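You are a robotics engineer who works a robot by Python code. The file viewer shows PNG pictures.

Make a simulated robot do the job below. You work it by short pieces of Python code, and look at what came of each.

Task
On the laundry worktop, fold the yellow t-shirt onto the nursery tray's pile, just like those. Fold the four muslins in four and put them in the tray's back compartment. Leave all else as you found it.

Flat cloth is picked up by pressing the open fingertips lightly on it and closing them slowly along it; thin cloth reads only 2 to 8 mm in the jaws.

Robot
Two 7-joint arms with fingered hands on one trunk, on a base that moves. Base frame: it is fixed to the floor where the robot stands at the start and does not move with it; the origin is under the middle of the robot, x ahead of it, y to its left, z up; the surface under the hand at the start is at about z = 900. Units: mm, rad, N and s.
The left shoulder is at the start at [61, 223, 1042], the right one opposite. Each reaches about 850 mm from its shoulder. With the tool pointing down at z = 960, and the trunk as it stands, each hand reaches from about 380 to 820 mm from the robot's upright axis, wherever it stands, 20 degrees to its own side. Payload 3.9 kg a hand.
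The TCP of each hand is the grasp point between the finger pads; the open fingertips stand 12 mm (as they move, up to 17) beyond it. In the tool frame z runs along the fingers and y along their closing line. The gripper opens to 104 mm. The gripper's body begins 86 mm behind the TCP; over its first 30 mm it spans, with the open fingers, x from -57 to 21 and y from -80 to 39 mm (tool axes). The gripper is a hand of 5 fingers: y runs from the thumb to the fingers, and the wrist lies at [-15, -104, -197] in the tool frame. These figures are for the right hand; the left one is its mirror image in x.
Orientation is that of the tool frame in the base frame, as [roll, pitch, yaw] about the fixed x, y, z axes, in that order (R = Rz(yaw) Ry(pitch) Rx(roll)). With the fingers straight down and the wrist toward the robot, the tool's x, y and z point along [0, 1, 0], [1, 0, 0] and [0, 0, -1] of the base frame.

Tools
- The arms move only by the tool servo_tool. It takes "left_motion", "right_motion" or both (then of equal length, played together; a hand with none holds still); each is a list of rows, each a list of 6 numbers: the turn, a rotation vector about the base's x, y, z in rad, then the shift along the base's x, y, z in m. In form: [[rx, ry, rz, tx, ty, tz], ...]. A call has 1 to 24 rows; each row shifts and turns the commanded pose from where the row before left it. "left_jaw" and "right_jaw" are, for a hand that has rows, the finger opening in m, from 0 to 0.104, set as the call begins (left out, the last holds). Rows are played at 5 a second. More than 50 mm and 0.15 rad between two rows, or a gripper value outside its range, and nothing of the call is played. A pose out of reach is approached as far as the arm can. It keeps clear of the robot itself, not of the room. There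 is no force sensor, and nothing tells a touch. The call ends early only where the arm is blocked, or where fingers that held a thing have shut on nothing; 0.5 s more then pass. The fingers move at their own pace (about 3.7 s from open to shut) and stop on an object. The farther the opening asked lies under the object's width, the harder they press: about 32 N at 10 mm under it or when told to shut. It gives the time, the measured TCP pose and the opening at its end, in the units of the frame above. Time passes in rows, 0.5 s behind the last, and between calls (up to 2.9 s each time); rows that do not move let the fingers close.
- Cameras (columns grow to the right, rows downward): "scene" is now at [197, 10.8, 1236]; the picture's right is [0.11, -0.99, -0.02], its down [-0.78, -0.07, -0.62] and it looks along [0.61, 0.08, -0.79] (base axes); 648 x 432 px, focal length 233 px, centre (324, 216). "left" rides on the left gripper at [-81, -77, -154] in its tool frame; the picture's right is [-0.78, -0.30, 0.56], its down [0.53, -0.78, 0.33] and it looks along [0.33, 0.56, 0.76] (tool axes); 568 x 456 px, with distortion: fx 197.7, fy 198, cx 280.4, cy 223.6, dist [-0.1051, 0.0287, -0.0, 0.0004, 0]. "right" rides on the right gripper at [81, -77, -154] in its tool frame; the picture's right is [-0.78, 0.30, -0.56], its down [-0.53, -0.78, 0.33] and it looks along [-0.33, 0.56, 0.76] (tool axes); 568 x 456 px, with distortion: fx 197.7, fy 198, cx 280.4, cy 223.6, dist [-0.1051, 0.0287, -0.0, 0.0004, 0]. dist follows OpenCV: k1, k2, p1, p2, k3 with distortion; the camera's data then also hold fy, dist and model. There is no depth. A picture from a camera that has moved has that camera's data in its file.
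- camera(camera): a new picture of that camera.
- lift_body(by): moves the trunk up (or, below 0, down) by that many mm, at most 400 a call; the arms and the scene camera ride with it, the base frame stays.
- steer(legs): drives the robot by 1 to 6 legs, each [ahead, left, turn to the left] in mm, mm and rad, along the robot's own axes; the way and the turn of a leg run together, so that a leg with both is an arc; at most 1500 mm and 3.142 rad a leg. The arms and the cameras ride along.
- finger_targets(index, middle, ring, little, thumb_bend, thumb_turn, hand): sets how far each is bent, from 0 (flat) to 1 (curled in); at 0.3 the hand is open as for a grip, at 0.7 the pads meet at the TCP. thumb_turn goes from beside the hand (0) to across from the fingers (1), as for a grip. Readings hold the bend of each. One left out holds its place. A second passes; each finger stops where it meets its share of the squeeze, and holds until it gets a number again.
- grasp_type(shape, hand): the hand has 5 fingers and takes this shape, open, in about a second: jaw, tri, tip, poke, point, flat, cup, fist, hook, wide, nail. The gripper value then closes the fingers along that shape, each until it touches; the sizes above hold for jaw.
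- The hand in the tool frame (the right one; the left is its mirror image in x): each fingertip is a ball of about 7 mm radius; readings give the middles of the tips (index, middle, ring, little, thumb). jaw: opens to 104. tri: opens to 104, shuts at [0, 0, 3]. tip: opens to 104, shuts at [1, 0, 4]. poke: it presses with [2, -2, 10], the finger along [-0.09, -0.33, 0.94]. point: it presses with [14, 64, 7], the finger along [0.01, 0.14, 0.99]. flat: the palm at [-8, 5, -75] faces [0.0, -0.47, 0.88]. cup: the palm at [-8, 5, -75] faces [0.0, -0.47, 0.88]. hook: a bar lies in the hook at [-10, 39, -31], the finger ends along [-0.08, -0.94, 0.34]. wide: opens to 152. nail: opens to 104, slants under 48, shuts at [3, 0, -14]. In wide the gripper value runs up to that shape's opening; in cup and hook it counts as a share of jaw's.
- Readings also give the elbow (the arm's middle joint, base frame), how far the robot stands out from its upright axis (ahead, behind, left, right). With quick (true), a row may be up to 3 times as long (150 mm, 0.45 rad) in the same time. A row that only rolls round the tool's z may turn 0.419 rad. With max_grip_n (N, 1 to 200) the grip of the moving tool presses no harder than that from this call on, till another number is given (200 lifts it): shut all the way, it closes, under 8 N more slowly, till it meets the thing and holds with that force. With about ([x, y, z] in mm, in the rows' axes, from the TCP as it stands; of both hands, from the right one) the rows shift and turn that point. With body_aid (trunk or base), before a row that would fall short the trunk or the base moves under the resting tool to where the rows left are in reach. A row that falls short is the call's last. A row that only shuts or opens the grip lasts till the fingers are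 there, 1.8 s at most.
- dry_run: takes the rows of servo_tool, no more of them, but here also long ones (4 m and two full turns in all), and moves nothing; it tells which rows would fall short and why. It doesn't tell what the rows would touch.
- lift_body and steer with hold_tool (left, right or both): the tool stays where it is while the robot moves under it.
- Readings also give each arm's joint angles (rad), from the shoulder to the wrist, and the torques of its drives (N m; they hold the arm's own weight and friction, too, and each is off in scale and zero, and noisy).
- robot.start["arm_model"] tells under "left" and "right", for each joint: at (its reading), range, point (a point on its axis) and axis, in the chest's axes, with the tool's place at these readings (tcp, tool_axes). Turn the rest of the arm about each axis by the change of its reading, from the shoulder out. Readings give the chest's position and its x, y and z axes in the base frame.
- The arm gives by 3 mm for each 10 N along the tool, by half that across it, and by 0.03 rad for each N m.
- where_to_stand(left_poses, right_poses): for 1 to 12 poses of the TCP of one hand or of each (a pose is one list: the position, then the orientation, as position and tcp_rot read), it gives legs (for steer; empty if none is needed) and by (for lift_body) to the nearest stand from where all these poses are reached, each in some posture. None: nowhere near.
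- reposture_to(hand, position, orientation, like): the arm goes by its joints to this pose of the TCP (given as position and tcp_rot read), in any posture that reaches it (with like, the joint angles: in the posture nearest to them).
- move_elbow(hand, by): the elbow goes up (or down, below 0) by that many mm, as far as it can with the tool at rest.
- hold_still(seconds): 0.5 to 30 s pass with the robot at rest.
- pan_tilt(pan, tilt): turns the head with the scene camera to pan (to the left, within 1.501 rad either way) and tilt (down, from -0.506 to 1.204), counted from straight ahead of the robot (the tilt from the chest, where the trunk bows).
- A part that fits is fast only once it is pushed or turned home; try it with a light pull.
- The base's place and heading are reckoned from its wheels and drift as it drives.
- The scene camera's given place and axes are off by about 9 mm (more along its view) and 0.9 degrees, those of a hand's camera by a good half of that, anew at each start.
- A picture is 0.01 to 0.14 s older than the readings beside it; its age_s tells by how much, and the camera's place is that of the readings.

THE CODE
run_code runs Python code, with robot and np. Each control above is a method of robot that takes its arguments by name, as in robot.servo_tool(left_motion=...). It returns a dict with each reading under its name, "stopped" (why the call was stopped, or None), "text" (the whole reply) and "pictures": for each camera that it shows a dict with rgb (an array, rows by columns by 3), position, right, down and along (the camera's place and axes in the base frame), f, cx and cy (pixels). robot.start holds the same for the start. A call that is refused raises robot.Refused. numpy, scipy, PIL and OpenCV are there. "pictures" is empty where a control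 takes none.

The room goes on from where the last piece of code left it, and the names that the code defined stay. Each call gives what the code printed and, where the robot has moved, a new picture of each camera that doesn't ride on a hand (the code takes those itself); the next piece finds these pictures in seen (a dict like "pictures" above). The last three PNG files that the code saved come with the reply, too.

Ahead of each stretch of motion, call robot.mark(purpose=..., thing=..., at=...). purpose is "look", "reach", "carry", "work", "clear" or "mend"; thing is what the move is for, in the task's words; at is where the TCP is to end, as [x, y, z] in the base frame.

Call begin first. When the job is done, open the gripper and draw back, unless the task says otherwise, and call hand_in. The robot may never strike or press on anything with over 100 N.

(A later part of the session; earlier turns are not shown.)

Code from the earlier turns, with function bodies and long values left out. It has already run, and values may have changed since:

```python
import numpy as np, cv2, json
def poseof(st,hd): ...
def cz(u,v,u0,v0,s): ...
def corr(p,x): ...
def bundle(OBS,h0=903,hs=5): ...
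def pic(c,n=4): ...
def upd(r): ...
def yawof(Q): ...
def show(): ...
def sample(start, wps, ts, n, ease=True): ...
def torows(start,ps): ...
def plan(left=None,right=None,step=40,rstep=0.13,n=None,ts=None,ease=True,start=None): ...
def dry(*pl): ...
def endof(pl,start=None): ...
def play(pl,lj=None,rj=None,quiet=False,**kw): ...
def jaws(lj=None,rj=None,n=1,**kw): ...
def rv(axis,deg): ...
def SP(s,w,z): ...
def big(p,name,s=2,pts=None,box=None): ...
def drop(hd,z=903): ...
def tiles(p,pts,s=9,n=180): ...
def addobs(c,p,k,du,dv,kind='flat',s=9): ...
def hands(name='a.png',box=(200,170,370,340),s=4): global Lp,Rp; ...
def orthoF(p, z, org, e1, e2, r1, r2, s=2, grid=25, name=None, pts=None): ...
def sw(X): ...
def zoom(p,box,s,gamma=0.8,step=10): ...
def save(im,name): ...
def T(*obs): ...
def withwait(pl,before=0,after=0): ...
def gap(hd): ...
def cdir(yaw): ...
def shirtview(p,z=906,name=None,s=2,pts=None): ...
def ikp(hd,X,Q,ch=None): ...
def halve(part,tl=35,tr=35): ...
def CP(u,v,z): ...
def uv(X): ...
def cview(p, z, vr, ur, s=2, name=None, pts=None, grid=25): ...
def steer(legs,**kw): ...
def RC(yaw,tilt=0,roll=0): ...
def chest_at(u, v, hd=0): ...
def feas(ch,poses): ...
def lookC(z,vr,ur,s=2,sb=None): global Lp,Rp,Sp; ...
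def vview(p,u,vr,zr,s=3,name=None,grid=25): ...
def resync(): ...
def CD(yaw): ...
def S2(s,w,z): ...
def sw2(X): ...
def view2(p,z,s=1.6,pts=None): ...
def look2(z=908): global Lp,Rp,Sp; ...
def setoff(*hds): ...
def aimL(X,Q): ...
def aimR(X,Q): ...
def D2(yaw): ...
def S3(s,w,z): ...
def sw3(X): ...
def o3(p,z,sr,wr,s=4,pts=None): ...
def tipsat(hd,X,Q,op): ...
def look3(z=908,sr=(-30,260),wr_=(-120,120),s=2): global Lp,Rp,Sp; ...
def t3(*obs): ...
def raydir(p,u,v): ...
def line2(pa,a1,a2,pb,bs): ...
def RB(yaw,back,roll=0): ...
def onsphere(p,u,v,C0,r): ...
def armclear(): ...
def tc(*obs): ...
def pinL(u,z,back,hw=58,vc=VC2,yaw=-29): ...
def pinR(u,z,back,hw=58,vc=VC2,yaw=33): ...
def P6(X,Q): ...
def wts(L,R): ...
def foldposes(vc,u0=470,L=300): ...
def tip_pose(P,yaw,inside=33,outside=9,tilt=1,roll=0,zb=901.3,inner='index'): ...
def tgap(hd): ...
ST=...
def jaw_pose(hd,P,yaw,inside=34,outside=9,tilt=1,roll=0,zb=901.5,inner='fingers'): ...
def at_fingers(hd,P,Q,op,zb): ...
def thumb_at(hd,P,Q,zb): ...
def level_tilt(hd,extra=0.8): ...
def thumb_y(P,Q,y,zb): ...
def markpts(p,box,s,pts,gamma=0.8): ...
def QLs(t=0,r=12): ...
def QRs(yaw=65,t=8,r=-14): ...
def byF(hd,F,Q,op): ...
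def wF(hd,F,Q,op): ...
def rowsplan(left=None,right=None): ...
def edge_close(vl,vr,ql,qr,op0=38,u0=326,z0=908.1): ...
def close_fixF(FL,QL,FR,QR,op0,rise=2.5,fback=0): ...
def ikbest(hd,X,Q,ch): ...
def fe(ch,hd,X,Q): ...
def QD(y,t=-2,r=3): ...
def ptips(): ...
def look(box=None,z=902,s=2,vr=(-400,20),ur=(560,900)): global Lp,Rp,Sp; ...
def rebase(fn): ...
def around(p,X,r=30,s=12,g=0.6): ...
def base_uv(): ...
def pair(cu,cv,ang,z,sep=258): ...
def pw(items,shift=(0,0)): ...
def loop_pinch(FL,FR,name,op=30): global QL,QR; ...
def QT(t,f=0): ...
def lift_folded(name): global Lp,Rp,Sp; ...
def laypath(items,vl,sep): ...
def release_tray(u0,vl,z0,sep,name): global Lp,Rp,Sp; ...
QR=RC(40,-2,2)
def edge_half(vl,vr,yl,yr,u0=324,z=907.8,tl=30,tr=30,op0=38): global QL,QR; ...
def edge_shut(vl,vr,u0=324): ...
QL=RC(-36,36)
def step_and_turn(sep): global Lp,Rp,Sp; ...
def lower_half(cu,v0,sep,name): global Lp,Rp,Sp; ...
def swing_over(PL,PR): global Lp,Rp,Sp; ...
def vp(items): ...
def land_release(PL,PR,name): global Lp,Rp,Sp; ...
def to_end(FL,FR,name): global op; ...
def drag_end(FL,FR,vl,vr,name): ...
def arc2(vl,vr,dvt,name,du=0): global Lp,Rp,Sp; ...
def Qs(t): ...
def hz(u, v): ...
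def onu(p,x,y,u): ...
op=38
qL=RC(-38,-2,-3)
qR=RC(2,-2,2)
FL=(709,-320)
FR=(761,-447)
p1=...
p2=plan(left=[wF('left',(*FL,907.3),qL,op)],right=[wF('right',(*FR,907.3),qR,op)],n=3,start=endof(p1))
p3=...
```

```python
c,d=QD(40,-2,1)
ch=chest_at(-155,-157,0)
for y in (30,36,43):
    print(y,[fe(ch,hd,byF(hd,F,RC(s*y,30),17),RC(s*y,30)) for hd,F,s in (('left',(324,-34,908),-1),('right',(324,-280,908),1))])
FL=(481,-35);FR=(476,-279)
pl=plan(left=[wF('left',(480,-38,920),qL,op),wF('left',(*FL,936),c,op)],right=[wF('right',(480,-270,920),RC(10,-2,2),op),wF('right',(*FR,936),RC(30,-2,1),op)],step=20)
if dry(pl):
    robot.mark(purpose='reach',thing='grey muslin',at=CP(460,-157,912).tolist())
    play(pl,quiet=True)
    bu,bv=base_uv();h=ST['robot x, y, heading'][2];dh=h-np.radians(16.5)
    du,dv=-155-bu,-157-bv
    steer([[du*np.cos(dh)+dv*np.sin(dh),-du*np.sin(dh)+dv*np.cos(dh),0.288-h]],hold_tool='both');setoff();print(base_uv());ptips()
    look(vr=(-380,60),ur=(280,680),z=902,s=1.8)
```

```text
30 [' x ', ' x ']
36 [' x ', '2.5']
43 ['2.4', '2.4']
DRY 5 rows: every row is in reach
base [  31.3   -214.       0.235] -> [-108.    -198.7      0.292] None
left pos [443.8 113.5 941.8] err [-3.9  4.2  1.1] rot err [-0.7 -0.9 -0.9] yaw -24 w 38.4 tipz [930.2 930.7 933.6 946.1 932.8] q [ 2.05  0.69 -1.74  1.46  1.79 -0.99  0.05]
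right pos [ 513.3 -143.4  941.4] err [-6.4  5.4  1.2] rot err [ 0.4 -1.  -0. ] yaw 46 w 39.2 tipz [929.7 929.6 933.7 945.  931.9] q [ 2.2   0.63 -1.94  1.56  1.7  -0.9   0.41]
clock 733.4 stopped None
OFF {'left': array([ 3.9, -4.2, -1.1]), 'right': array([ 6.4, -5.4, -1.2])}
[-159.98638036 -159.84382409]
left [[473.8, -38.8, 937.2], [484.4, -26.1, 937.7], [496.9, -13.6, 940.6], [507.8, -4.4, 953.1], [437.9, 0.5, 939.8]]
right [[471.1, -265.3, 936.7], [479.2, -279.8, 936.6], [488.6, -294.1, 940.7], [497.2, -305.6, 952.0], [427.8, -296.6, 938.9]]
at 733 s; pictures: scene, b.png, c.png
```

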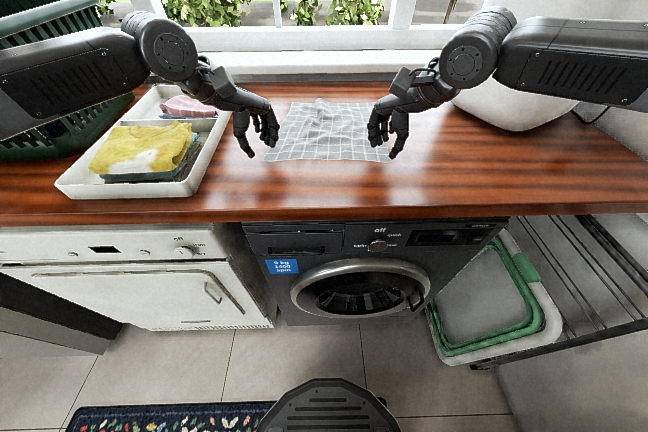

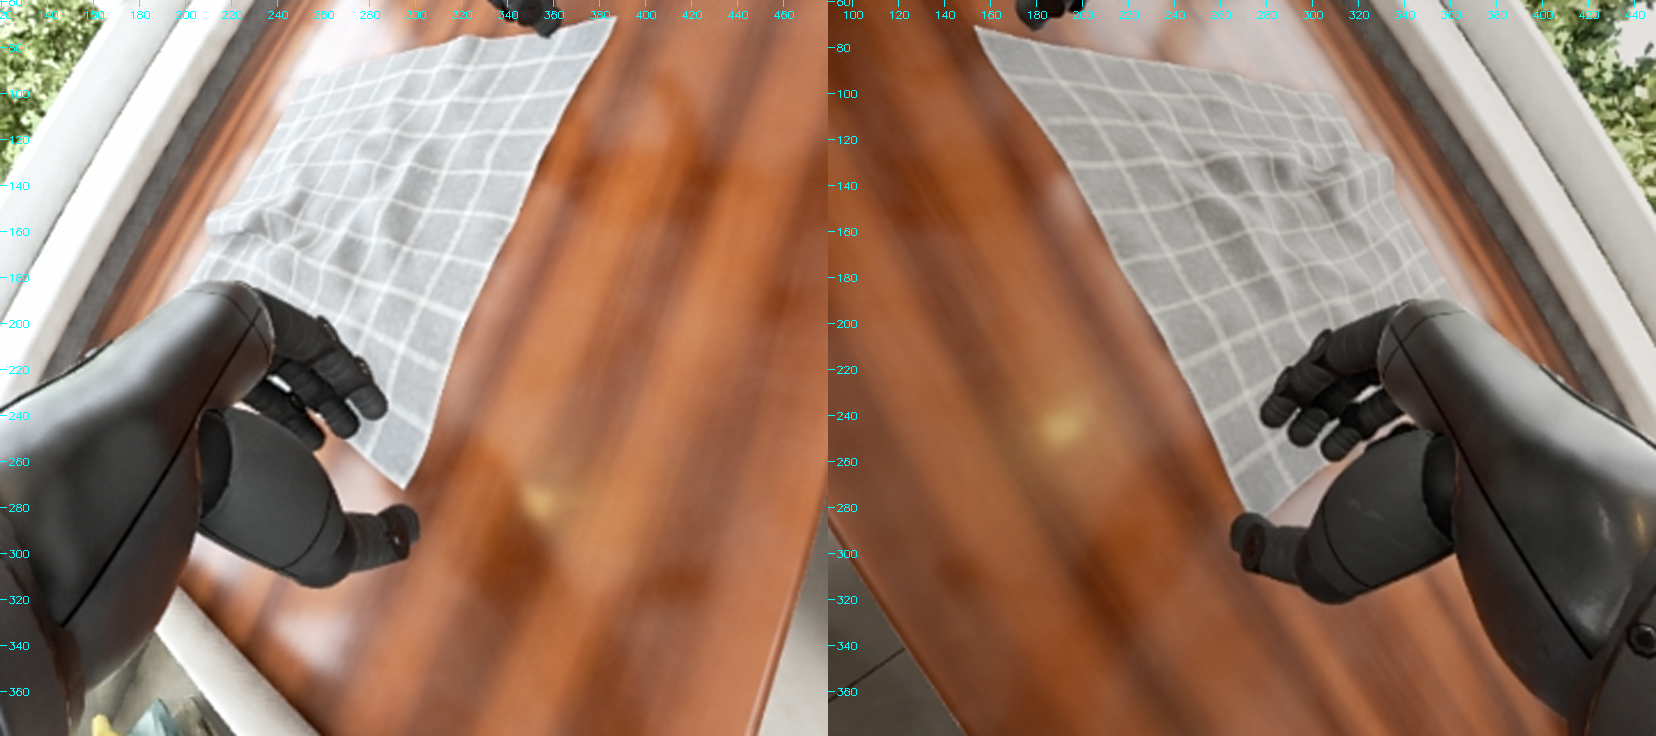

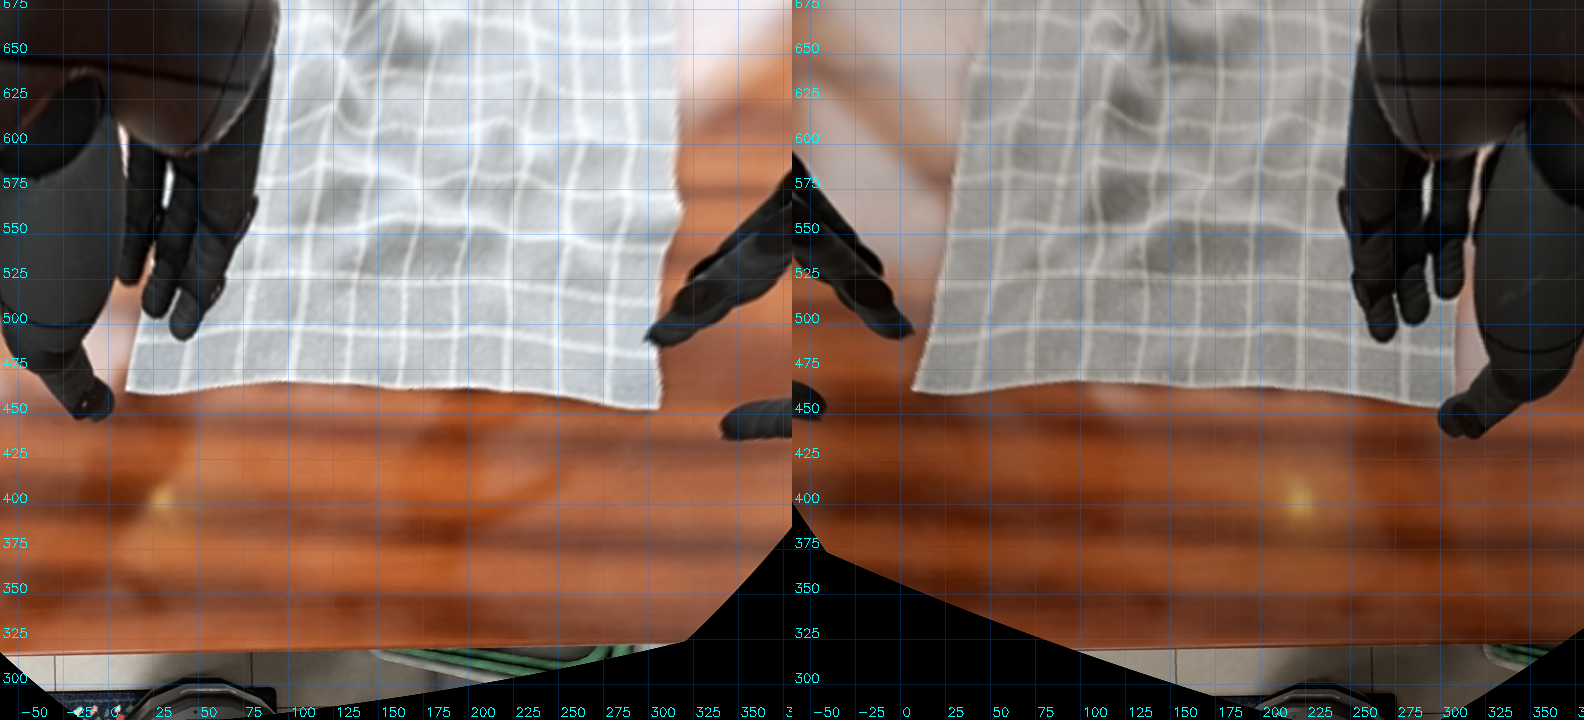

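```python
op=38;c,d=QD(42,-2,1)
FL=(486,-35);FR=(478,-282)
p1=plan(left=[wF('left',(*FL,920),c,op),wF('left',(*FL,907.1),c,op)],right=[wF('right',(*FR,920),d,op),wF('right',(*FR,907.1),d,op)],n=5,ts=[0.6,1])
p2=plan(left=[wF('left',(324.5,-35,907.1),c,op)],right=[wF('right',(328.5,-283,907.1),d,op)],step=12,start=endof(p1))
if dry(p1,p2):
    play(withwait(p1,after=1),quiet=True);ptips()
    robot.mark(purpose='work',thing='grey muslin',at=CP(308,-159,913).tolist())
    play(p2);ptips();look(vr=(-380,60),ur=(270,660),z=902,s=1.8)
```

```text
DRY 22 rows: every row is in reach
left [[480.5, -41.9, 908.2], [491.5, -29.5, 908.7], [504.4, -17.4, 911.6], [515.5, -8.5, 924.1], [445.8, -1.5, 910.8]]
right [[474.0, -277.8, 908.0], [484.3, -291.3, 907.6], [497.1, -302.5, 912.0], [507.8, -311.9, 923.2], [438.0, -317.3, 910.0]]
left pos [296.5  66.6 912.6] err [-4.1  3.3  1.8] rot err [-0.8 -1.  -1. ] yaw -27 w 38.8 tipz [901.1 901.9 904.5 916.9 903.6] q [ 2.13  0.98 -1.8   2.12  1.56 -0.95  0.44]
right pos [ 382.7 -200.6  912.5] err [-3.5  3.6  1.9] rot err [ 0.8 -1.1 -0.2] yaw 58 w 39.2 tipz [900.9 900.7 905.  916.3 902.8] q [ 2.24  0.96 -1.94  2.11  1.57 -0.88  0.47]
clock 739.6 stopped None
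left [[318.4, -42.5, 908.1], [328.6, -30.0, 908.9], [342.5, -18.2, 911.5], [353.7, -9.4, 923.9], [284.0, -1.9, 910.6]]
right [[325.6, -279.4, 907.9], [336.9, -292.1, 907.7], [348.6, -304.1, 912.0], [359.3, -313.5, 923.3], [289.5, -318.9, 909.8]]
at 740 s; pictures: scene, b.png, c.png
```

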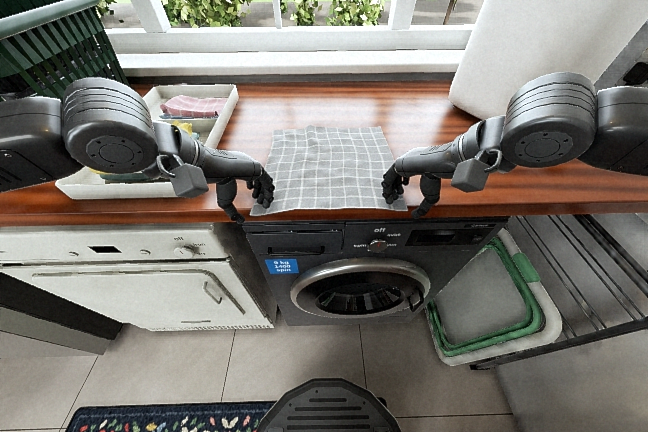

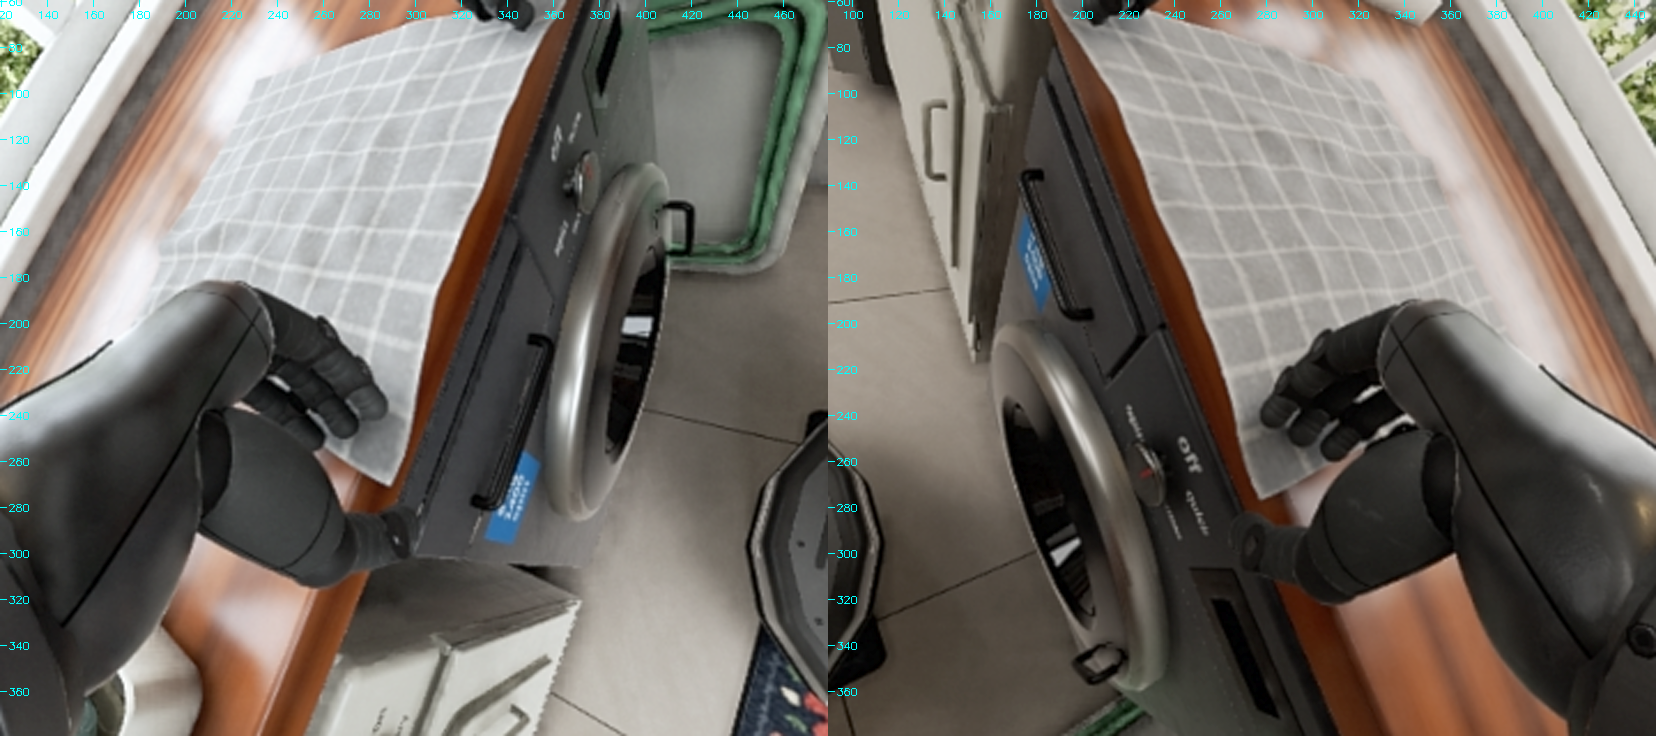

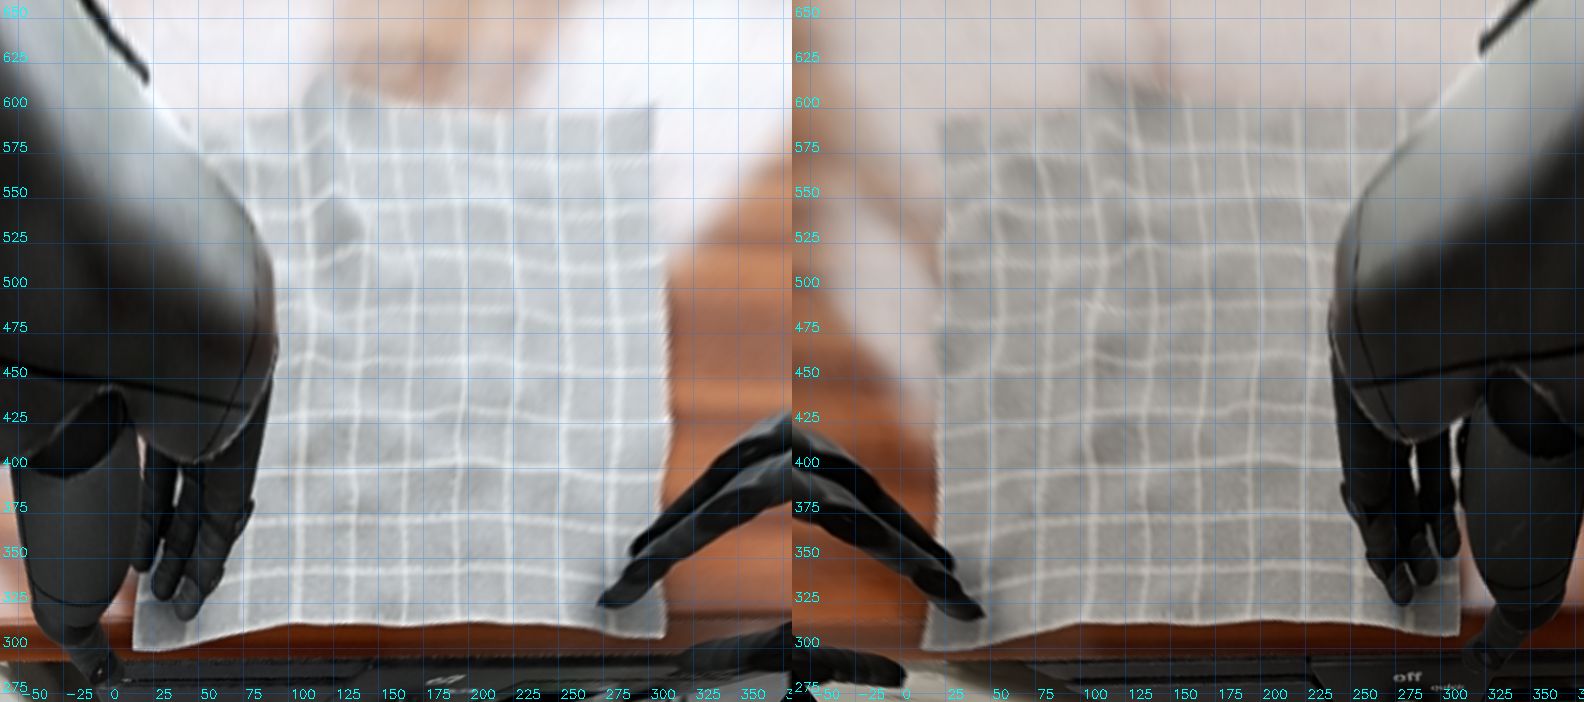

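```python
def edge_half2(ul,vl,ur,vr,yl,yr,z=907.8,tl=30,tr=30,op0=38):
    global QL,QR
    QL=RC(yl,tl);QR=RC(yr,tr)
    p1=plan(left=[wF('left',(ul,vl,z-0.3),RC(yl,tl/2),op0),wF('left',(ul,vl,z),QL,op0)],right=[wF('right',(ur,vr,z-0.3),RC(yr,tr/2),op0),wF('right',(ur,vr,z),QR,op0)],rstep=0.115)
    if not dry(p1): return False
    play(p1,quiet=True);ptips();hands('a.png')
    os_=(34,28.4,22.8,18,17)
    play(withwait(rowsplan([wF('left',(ul,vl,z),QL,o) for o in os_],[wF('right',(ur,vr,z),QR,o) for o in os_]),after=1),lj=17,rj=17);ptips();hands('b.png')
    return True
def edge_shut2(ul,vl,ur,vr):
    P=((-.5,908.6,12.5),(-1,910.4,7.5),(-1.5,913,3.5))
    play(withwait(rowsplan([wF('left',(ul+u,vl,z),QL,o) for u,z,o in P],[wF('right',(ur+u,vr,z),QR,o) for u,z,o in P]),after=2),lj=0,rj=0,max_grip_n=14)
    ptips();print(gap('left'),gap('right'));hands('c.png')
robot.mark(purpose='reach',thing='grey muslin',at=CP(315,-159,908).tolist())
edge_half2(324,-35,326,-283,-43,43,z=907.6,tl=29,tr=30)
```

```text
DRY 6 rows: every row is in reach
left [[318.7, -40.7, 907.9], [330.3, -29.7, 908.6], [341.4, -15.2, 912.3], [347.5, -2.1, 924.5], [289.4, -3.8, 883.1]]
right [[321.7, -280.3, 907.7], [333.3, -292.8, 907.7], [343.3, -306.2, 912.0], [349.4, -319.7, 922.6], [291.5, -315.6, 881.3]]
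left pos [306.   63.8 904.6] err [-3.6  4.9  2.3] rot err [ 0.  -1.4 -0.8] yaw -28 w 15.6 tipz [902.2 901.  903.6 916.2 897.3] q [ 1.83  1.27 -1.74  2.34  0.78 -0.43  0.8 ]
right pos [ 385.2 -192.8  903.8] err [-4.2  3.3  1.9] rot err [ 0.9 -0.8 -0.4] yaw 59 w 15.6 tipz [900.1 901.3 902.2 913.5 893.4] q [ 1.92  1.26 -1.86  2.34  0.65 -0.4   0.95]
clock 743.8 stopped None
left [[316.7, -38.8, 909.2], [328.1, -26.4, 908.0], [338.2, -13.0, 910.6], [346.1, 1.6, 923.2], [309.3, -24.0, 904.3]]
right [[319.7, -281.5, 907.1], [332.2, -294.8, 908.3], [339.0, -309.0, 909.2], [345.7, -322.2, 920.5], [308.9, -298.2, 900.4]]
at 745 s; pictures: scene, a.png, b.png
```

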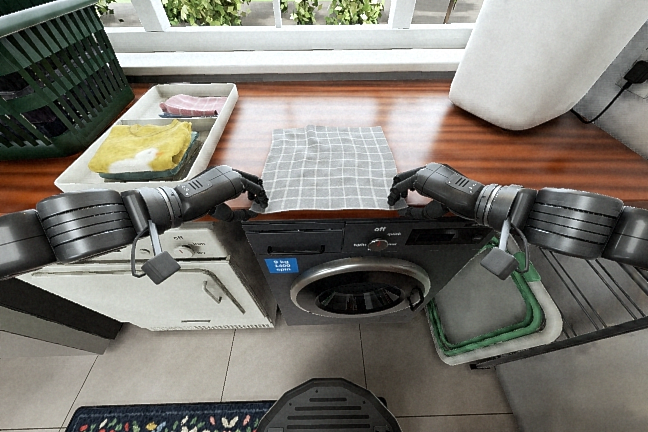

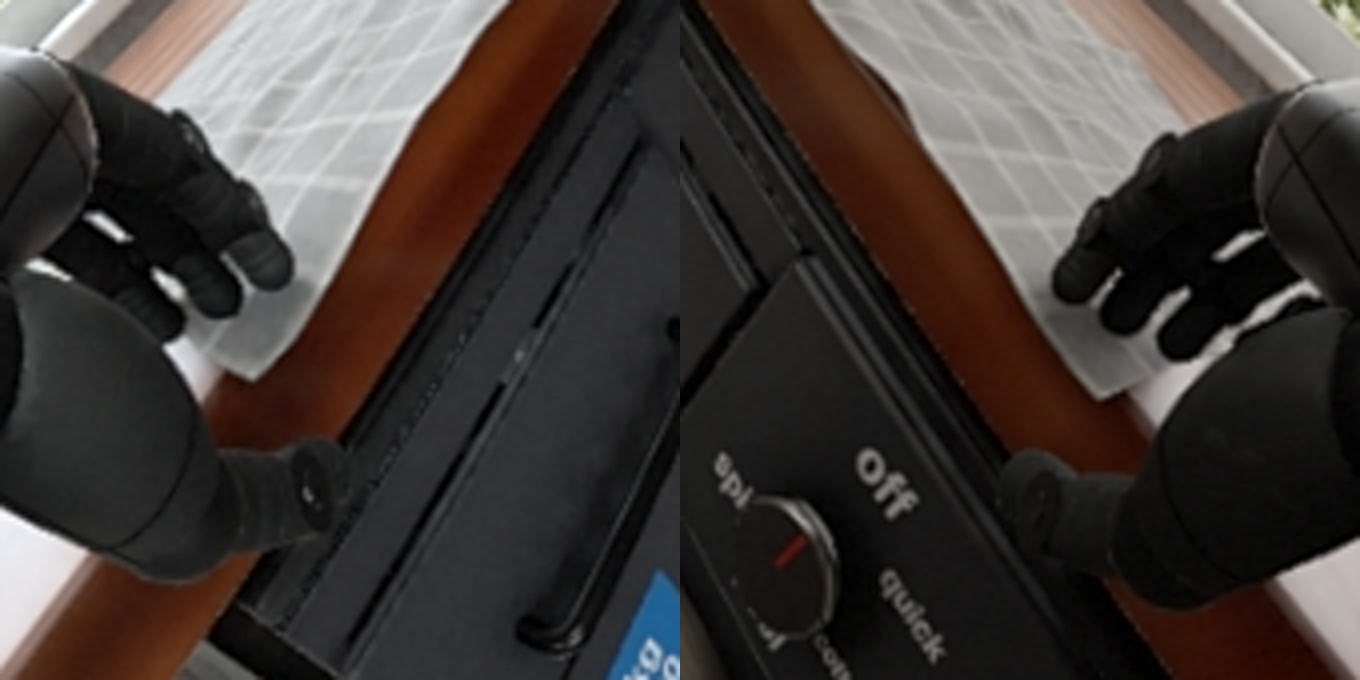

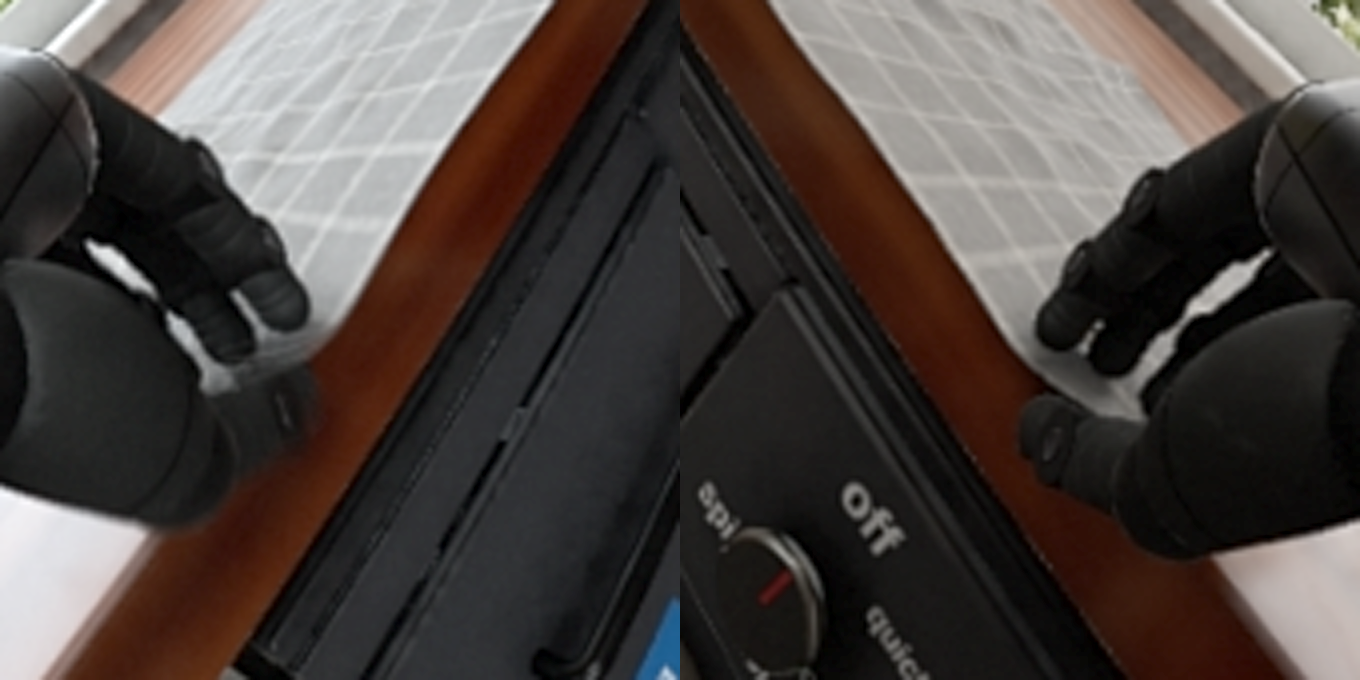

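```python
edge_shut2(324,-35,326,-283)
```

```text
left pos [310.4  60.7 911.5] err [-3.   4.9  0.5] rot err [ 0.  -1.1 -0.8] yaw -28 w 5.6 tipz [905.2 906.  907.5 918.9 903.7] q [ 1.85  1.25 -1.73  2.33  0.81 -0.45  0.8 ]
right pos [ 386.6 -188.9  911.4] err [-4.4  2.5  0.7] rot err [ 0.8 -0.8 -0.4] yaw 59 w 4.4 tipz [905.9 905.9 906.7 917.1 899.4] q [ 1.94  1.24 -1.86  2.33  0.69 -0.42  0.93]
clock 746.1 stopped None
left [[317.6, -41.3, 912.2], [328.1, -28.4, 913.0], [337.7, -11.9, 914.5], [344.2, 0.8, 925.9], [312.5, -29.5, 910.7]]
right [[319.4, -281.4, 912.9], [330.7, -293.0, 912.9], [339.6, -309.1, 913.7], [345.7, -323.3, 924.1], [313.5, -292.8, 906.4]]
[11.  10.2] [13.7 14.1]
at 747 s; pictures: scene, c.png
```

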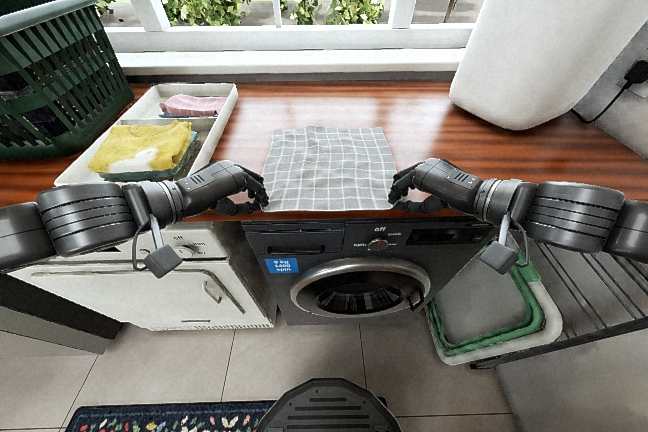

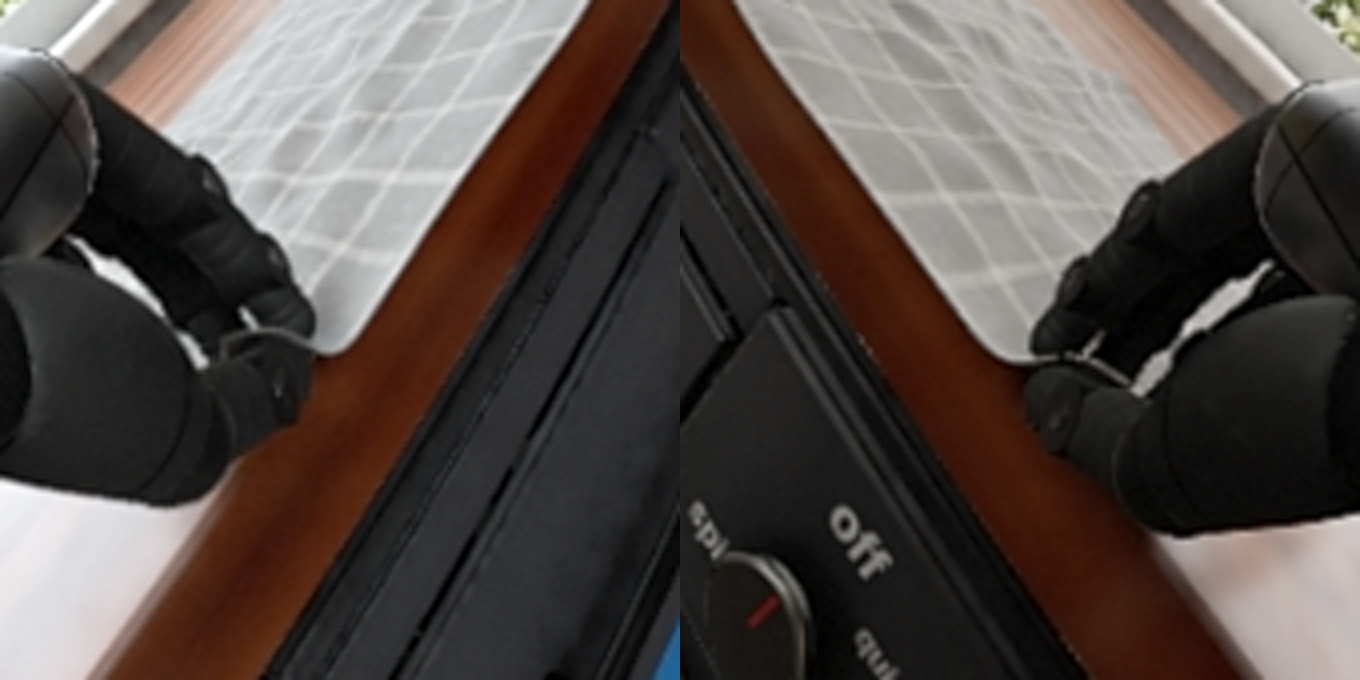

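```python
XL=uv(poseof(ST,'left')[0]);XR=uv(poseof(ST,'right')[0]);print(XL,XR)
setoff()
sep=float(XL[1]-XR[1]);bu,bv=base_uv();cv=(XL[1]+XR[1])/2;print(sep,cv)
sep=min(sep,256)
pl=plan(**pw([(322,cv+2,0,950,sep,-41,27,43,28),(bu+555,bv+40,8,1070,sep-2,-28,20,44,20),(bu+543,bv+10,55,1218,sep-4,6,20,48,20)]),step=24)
if dry(pl):
    robot.mark(purpose='work',thing='grey muslin',at=CP(486,-154,1210).tolist())
    play(pl);setoff();print(gap('left'),gap('right'))
    Sp=pic('scene');Lp=pic('left');Rp=pic('right')
    save(np.hstack([zoom(Lp,(0,0,568,456),1.5,step=50),zoom(Rp,(0,0,568,456),1.5,step=50)]),'b.png')
```

```text
[315. -30. 912.] [ 317. -291.  911.]
OFF {'left': array([ 3. , -4.9, -0.5]), 'right': array([ 4.4, -2.5, -0.7])}
261.0 -160.5
DRY 20 rows: every row is in reach
left pos [ 290.4    5.4 1218.3] err [-3.1  5.3  0.8] rot err [ 0.4 -0.9 -0.9] yaw 22 w 3.6 tipz [1210.8 1210.4 1212.8 1225.4 1208.6] q [ 2.71  0.53 -1.52  1.88  1.52 -1.68  1.39]
right pos [ 530.   -74.  1217.4] err [-3.8  3.5  0.1] rot err [ 0.7 -0.8 -0.3] yaw 64 w 3.2 tipz [1208.4 1209.7 1211.7 1223.2 1207.5] q [ 2.33  0.42 -1.56  0.97  2.08 -1.07 -0.2 ]
clock 751.9 stopped None
OFF {'left': array([ 3.1, -5.3, -0.8]), 'right': array([ 3.8, -3.5, -0.1])}
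[12.  10.7] [11.2 11.8]
at 753 s; pictures: scene, b.png
```

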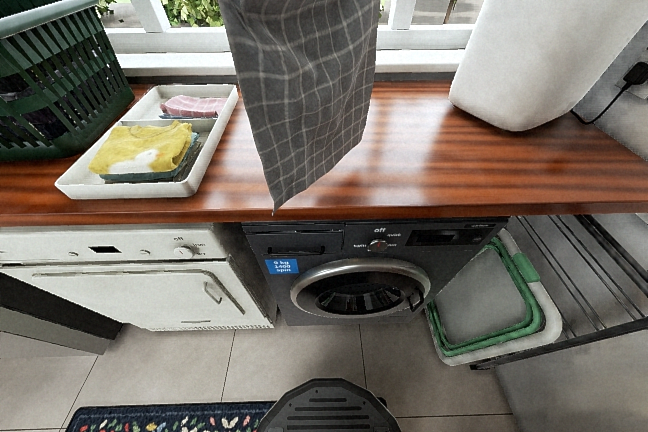

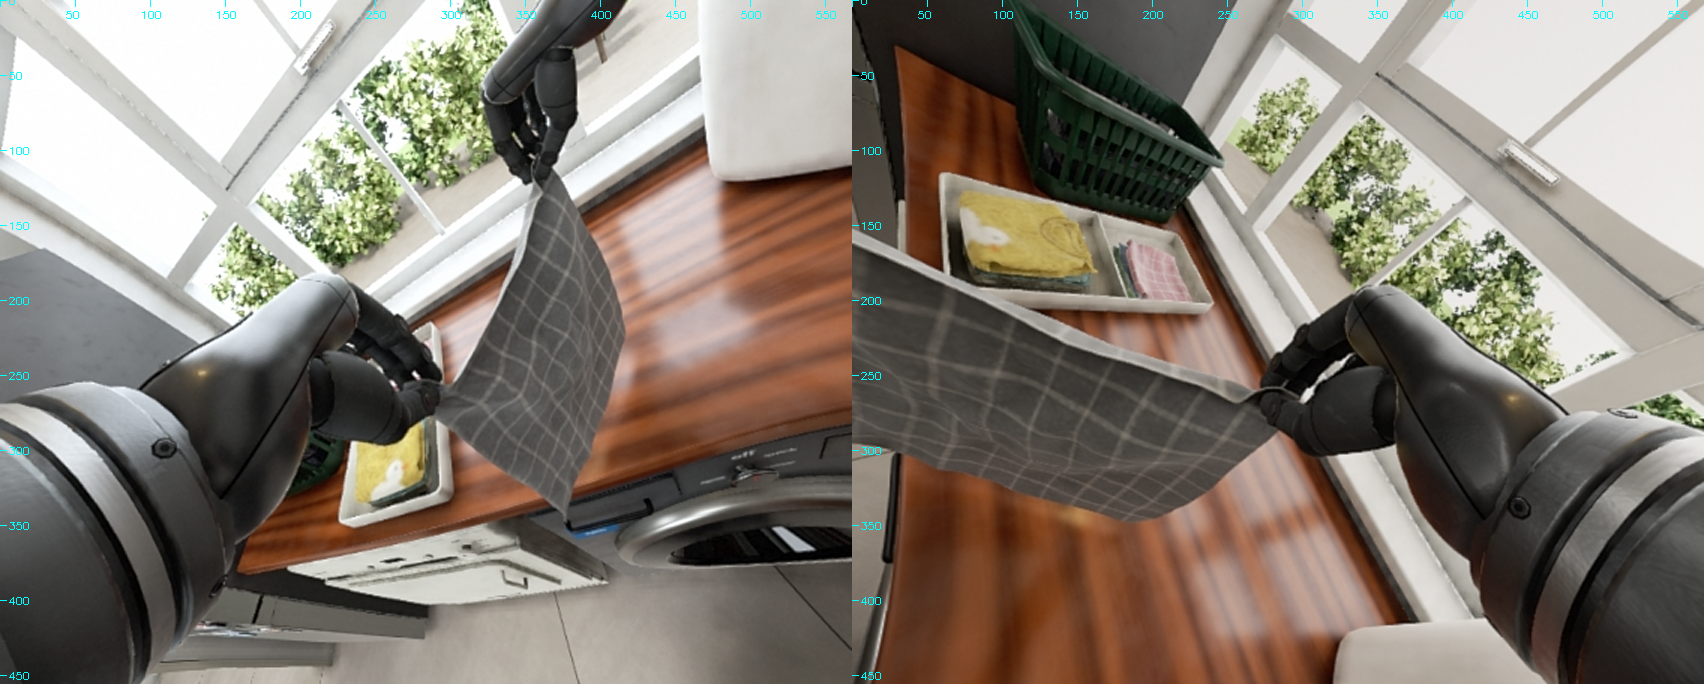

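```python
sep=254
step_and_turn(sep)
```

```text
base [-107.9   -198.8      0.292] -> [  -6.7   -152.1      0.292] None
left pos [ 384.9   50.5 1219. ] err [-9.8  3.7  1.5] rot err [ 0.6 -1.2 -0.8] yaw 22 w 3.6 tipz [1211.5 1211.2 1213.6 1226.2 1209.2] q [ 2.75  0.54 -1.49  1.91  1.55 -1.72  1.42]
right pos [ 625.7  -28.9 1219.7] err [-9.3  1.9  2.4] rot err [ 0.8 -1.  -0.1] yaw 65 w 3.2 tipz [1210.7 1212.1 1214.1 1225.6 1209.7] q [ 2.38  0.47 -1.56  1.08  2.07 -1.06 -0.13]
clock 754.8 stopped None
OFF {'left': array([ 9.8, -3.7, -1.5]), 'right': array([ 9.3, -1.9, -2.4])}
-49.62282615308353 -143.93357886393588 [12.  10.7] [11.2 11.8]
DRY 6 rows: every row is in reach
left pos [ 391.1  -44.7 1208. ] err [-7.5  4.4 -0.5] rot err [ 1.  -0.7 -0.6] yaw 42 w 3.6 tipz [1200.5 1200.2 1202.7 1215.3 1198.2] q [ 2.82  0.09 -1.56  1.64  1.65 -1.96  1.78]
right pos [ 633.3   26.9 1209. ] err [-8.4  2.   1.4] rot err [ 0.8 -0.7 -0. ] yaw 65 w 3.2 tipz [1200.1 1201.3 1203.3 1214.8 1199.1] q [ 2.34  0.32 -1.55  0.94  2.04 -1.03 -0.13]
clock 756.9 stopped None
OFF {'left': array([ 7.5, -4.4,  0.5]), 'right': array([ 8.4, -2. , -1.4])}
[12.  10.7] [11.2 11.8] [ 362. -154. 1208.] [ 615. -154. 1209.]
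at 759 s; pictures: scene, b.png
```

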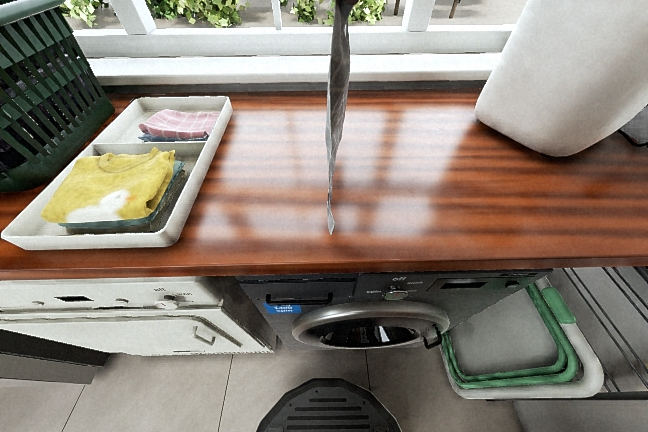

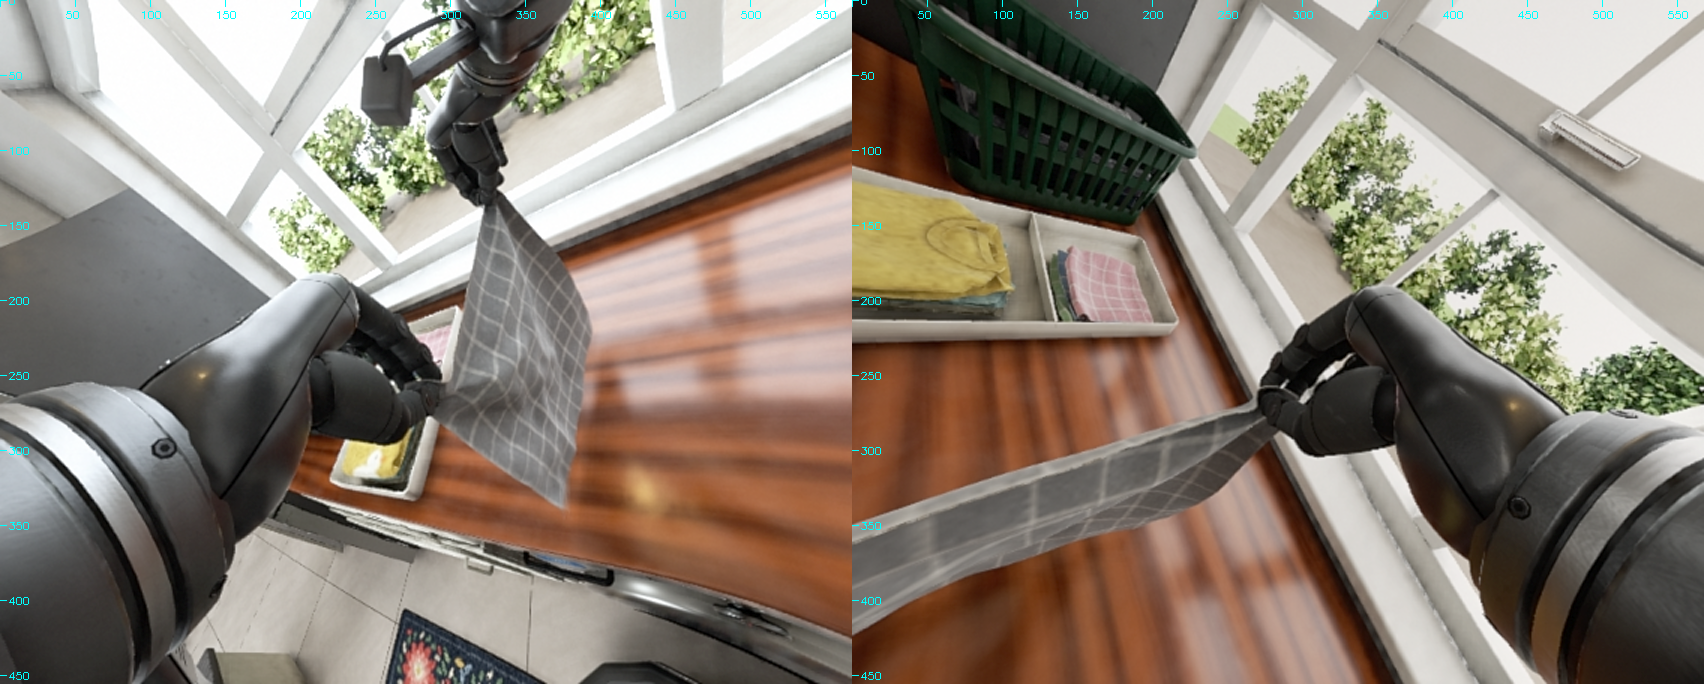

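```python
print(tc((Sp,332,234),(Lp,377,338)))
lower_half(488,-154,sep,'grey muslin')
```

```text
([362.0, -147.0, 919.0], array([3.6, 3.6]))
DRY 13 rows: every row is in reach
left pos [ 340.3  120.6 1053. ] err [-8.3  5.2  0.5] rot err [ 1.4 -0.7 -0.8] yaw 52 w 3.6 tipz [1044.  1044.  1047.1 1059.8 1043.8] q [ 2.64  0.6  -1.72  2.26  1.64 -1.89  2.09]
right pos [ 584.9  193.5 1051.6] err [-8.1  3.6  1. ] rot err [ 0.7 -0.9  0.1] yaw 66 w 3.2 tipz [1041.8 1043.1 1045.7 1057.3 1042. ] q [ 2.16 -0.04 -1.68  0.9   1.85 -0.81  0.11]
clock 762.3 stopped None
[12.  10.7] [11.2 11.8] [ 361.   19. 1053.] [ 616.   19. 1052.]
at 763 s; pictures: scene, b.png, c.png
```

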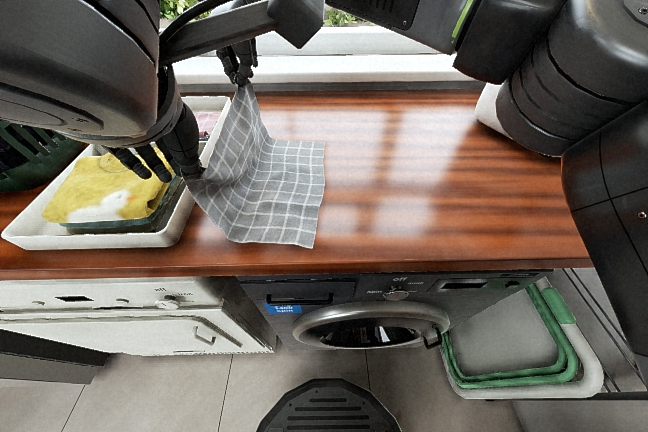

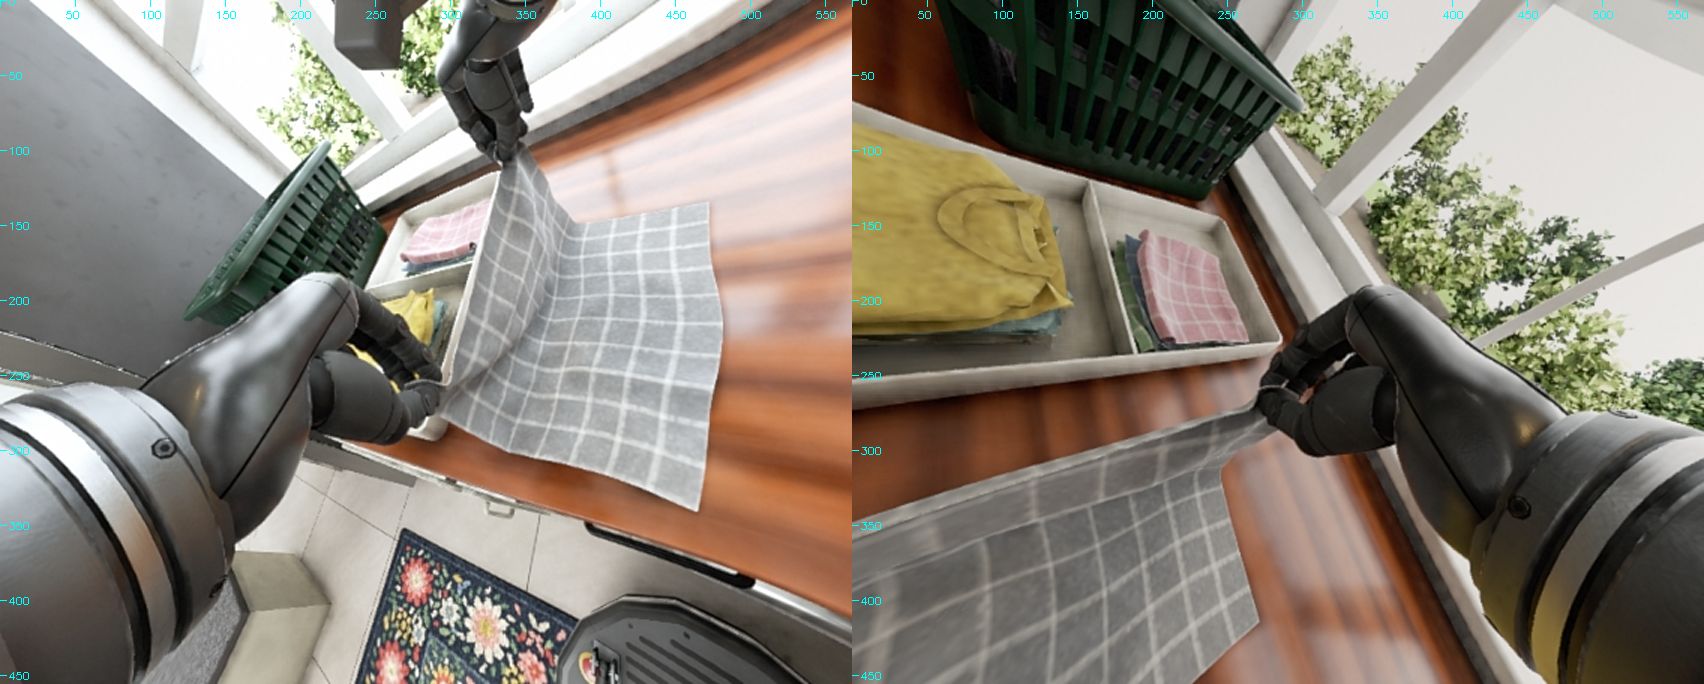

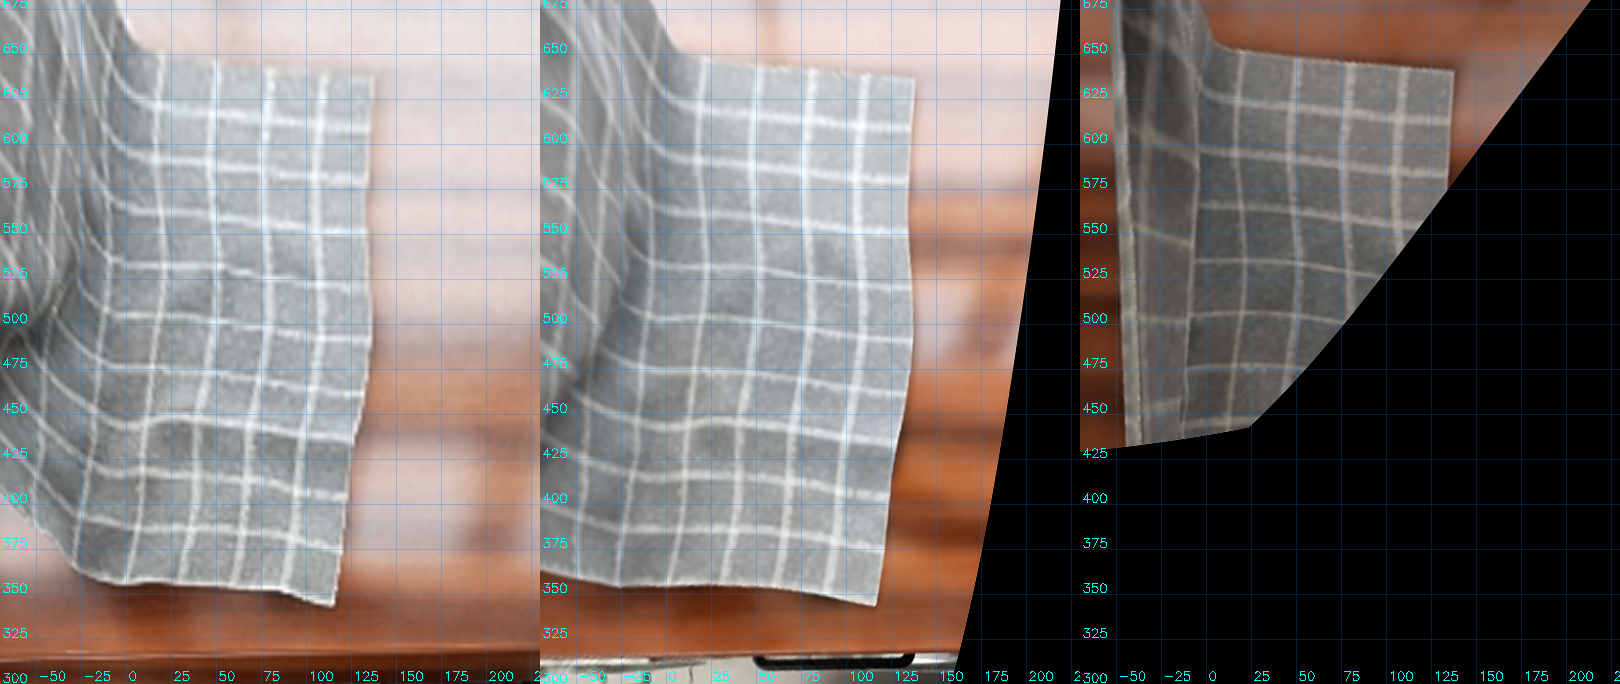

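```python
L=[];R=[]
for dv,dz,f,du in [(7,127,0,2),(-25,113,.15,4),(-60,94,.4,4),(-97,60,.7,2),(-119,30,.9,0)]:
    L.append(aimL(CP(364+du,28+dv,903+dz),RC(36+7*f,10+10*f)));R.append(aimR(CP(618+du,28-22*min(1,0.5+f)+dv,903+dz),RC(50+14*f,14+6*f)))
pl=plan(left=L,right=R,step=22)
if dry(pl):
    robot.mark(purpose='work',thing='grey muslin',at=CP(491,-108,920).tolist())
    play(pl);setoff();print(gap('left'),gap('right'),uv(poseof(ST,'left')[0]),uv(poseof(ST,'right')[0]))
    Sp=pic('scene');Lp=pic('left');Rp=pic('right')
    save(np.hstack([zoom(Lp,(140,20,460,340),2.5,step=20),zoom(Rp,(20,130,340,450),2.5,step=20)]),'b.png')
    save(np.hstack([cview(p,904,(-230,70),(300,680),s=1.8) for p in (Sp,Lp,Rp)]),'c.png')
```

```text
DRY 11 rows: every row is in reach
left pos [374.9  17.4 934. ] err [-7.5  5.6  0.5] rot err [ 1.4 -0.6 -0.5] yaw 58 w 3.6 tipz [926.4 926.1 928.6 941.2 924.3] q [ 2.51 -0.02 -1.94  2.15  1.62 -1.82  2.68]
right pos [624.7  67.1 933.2] err [-8.3  2.   1.6] rot err [ 1.  -0.4  0.2] yaw 79 w 3.2 tipz [924.2 925.4 927.4 938.8 923.5] q [ 1.83  0.42 -1.55  1.26  1.94 -0.67 -0.4 ]
clock 766.0 stopped None
OFF {'left': array([ 7.5, -5.6, -0.5]), 'right': array([ 8.3, -2. , -1.6])}
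[12.  10.7] [12.1 12.7] [364. -90. 934.] [ 618. -113.  933.]
at 766 s; pictures: scene, b.png, c.png
```

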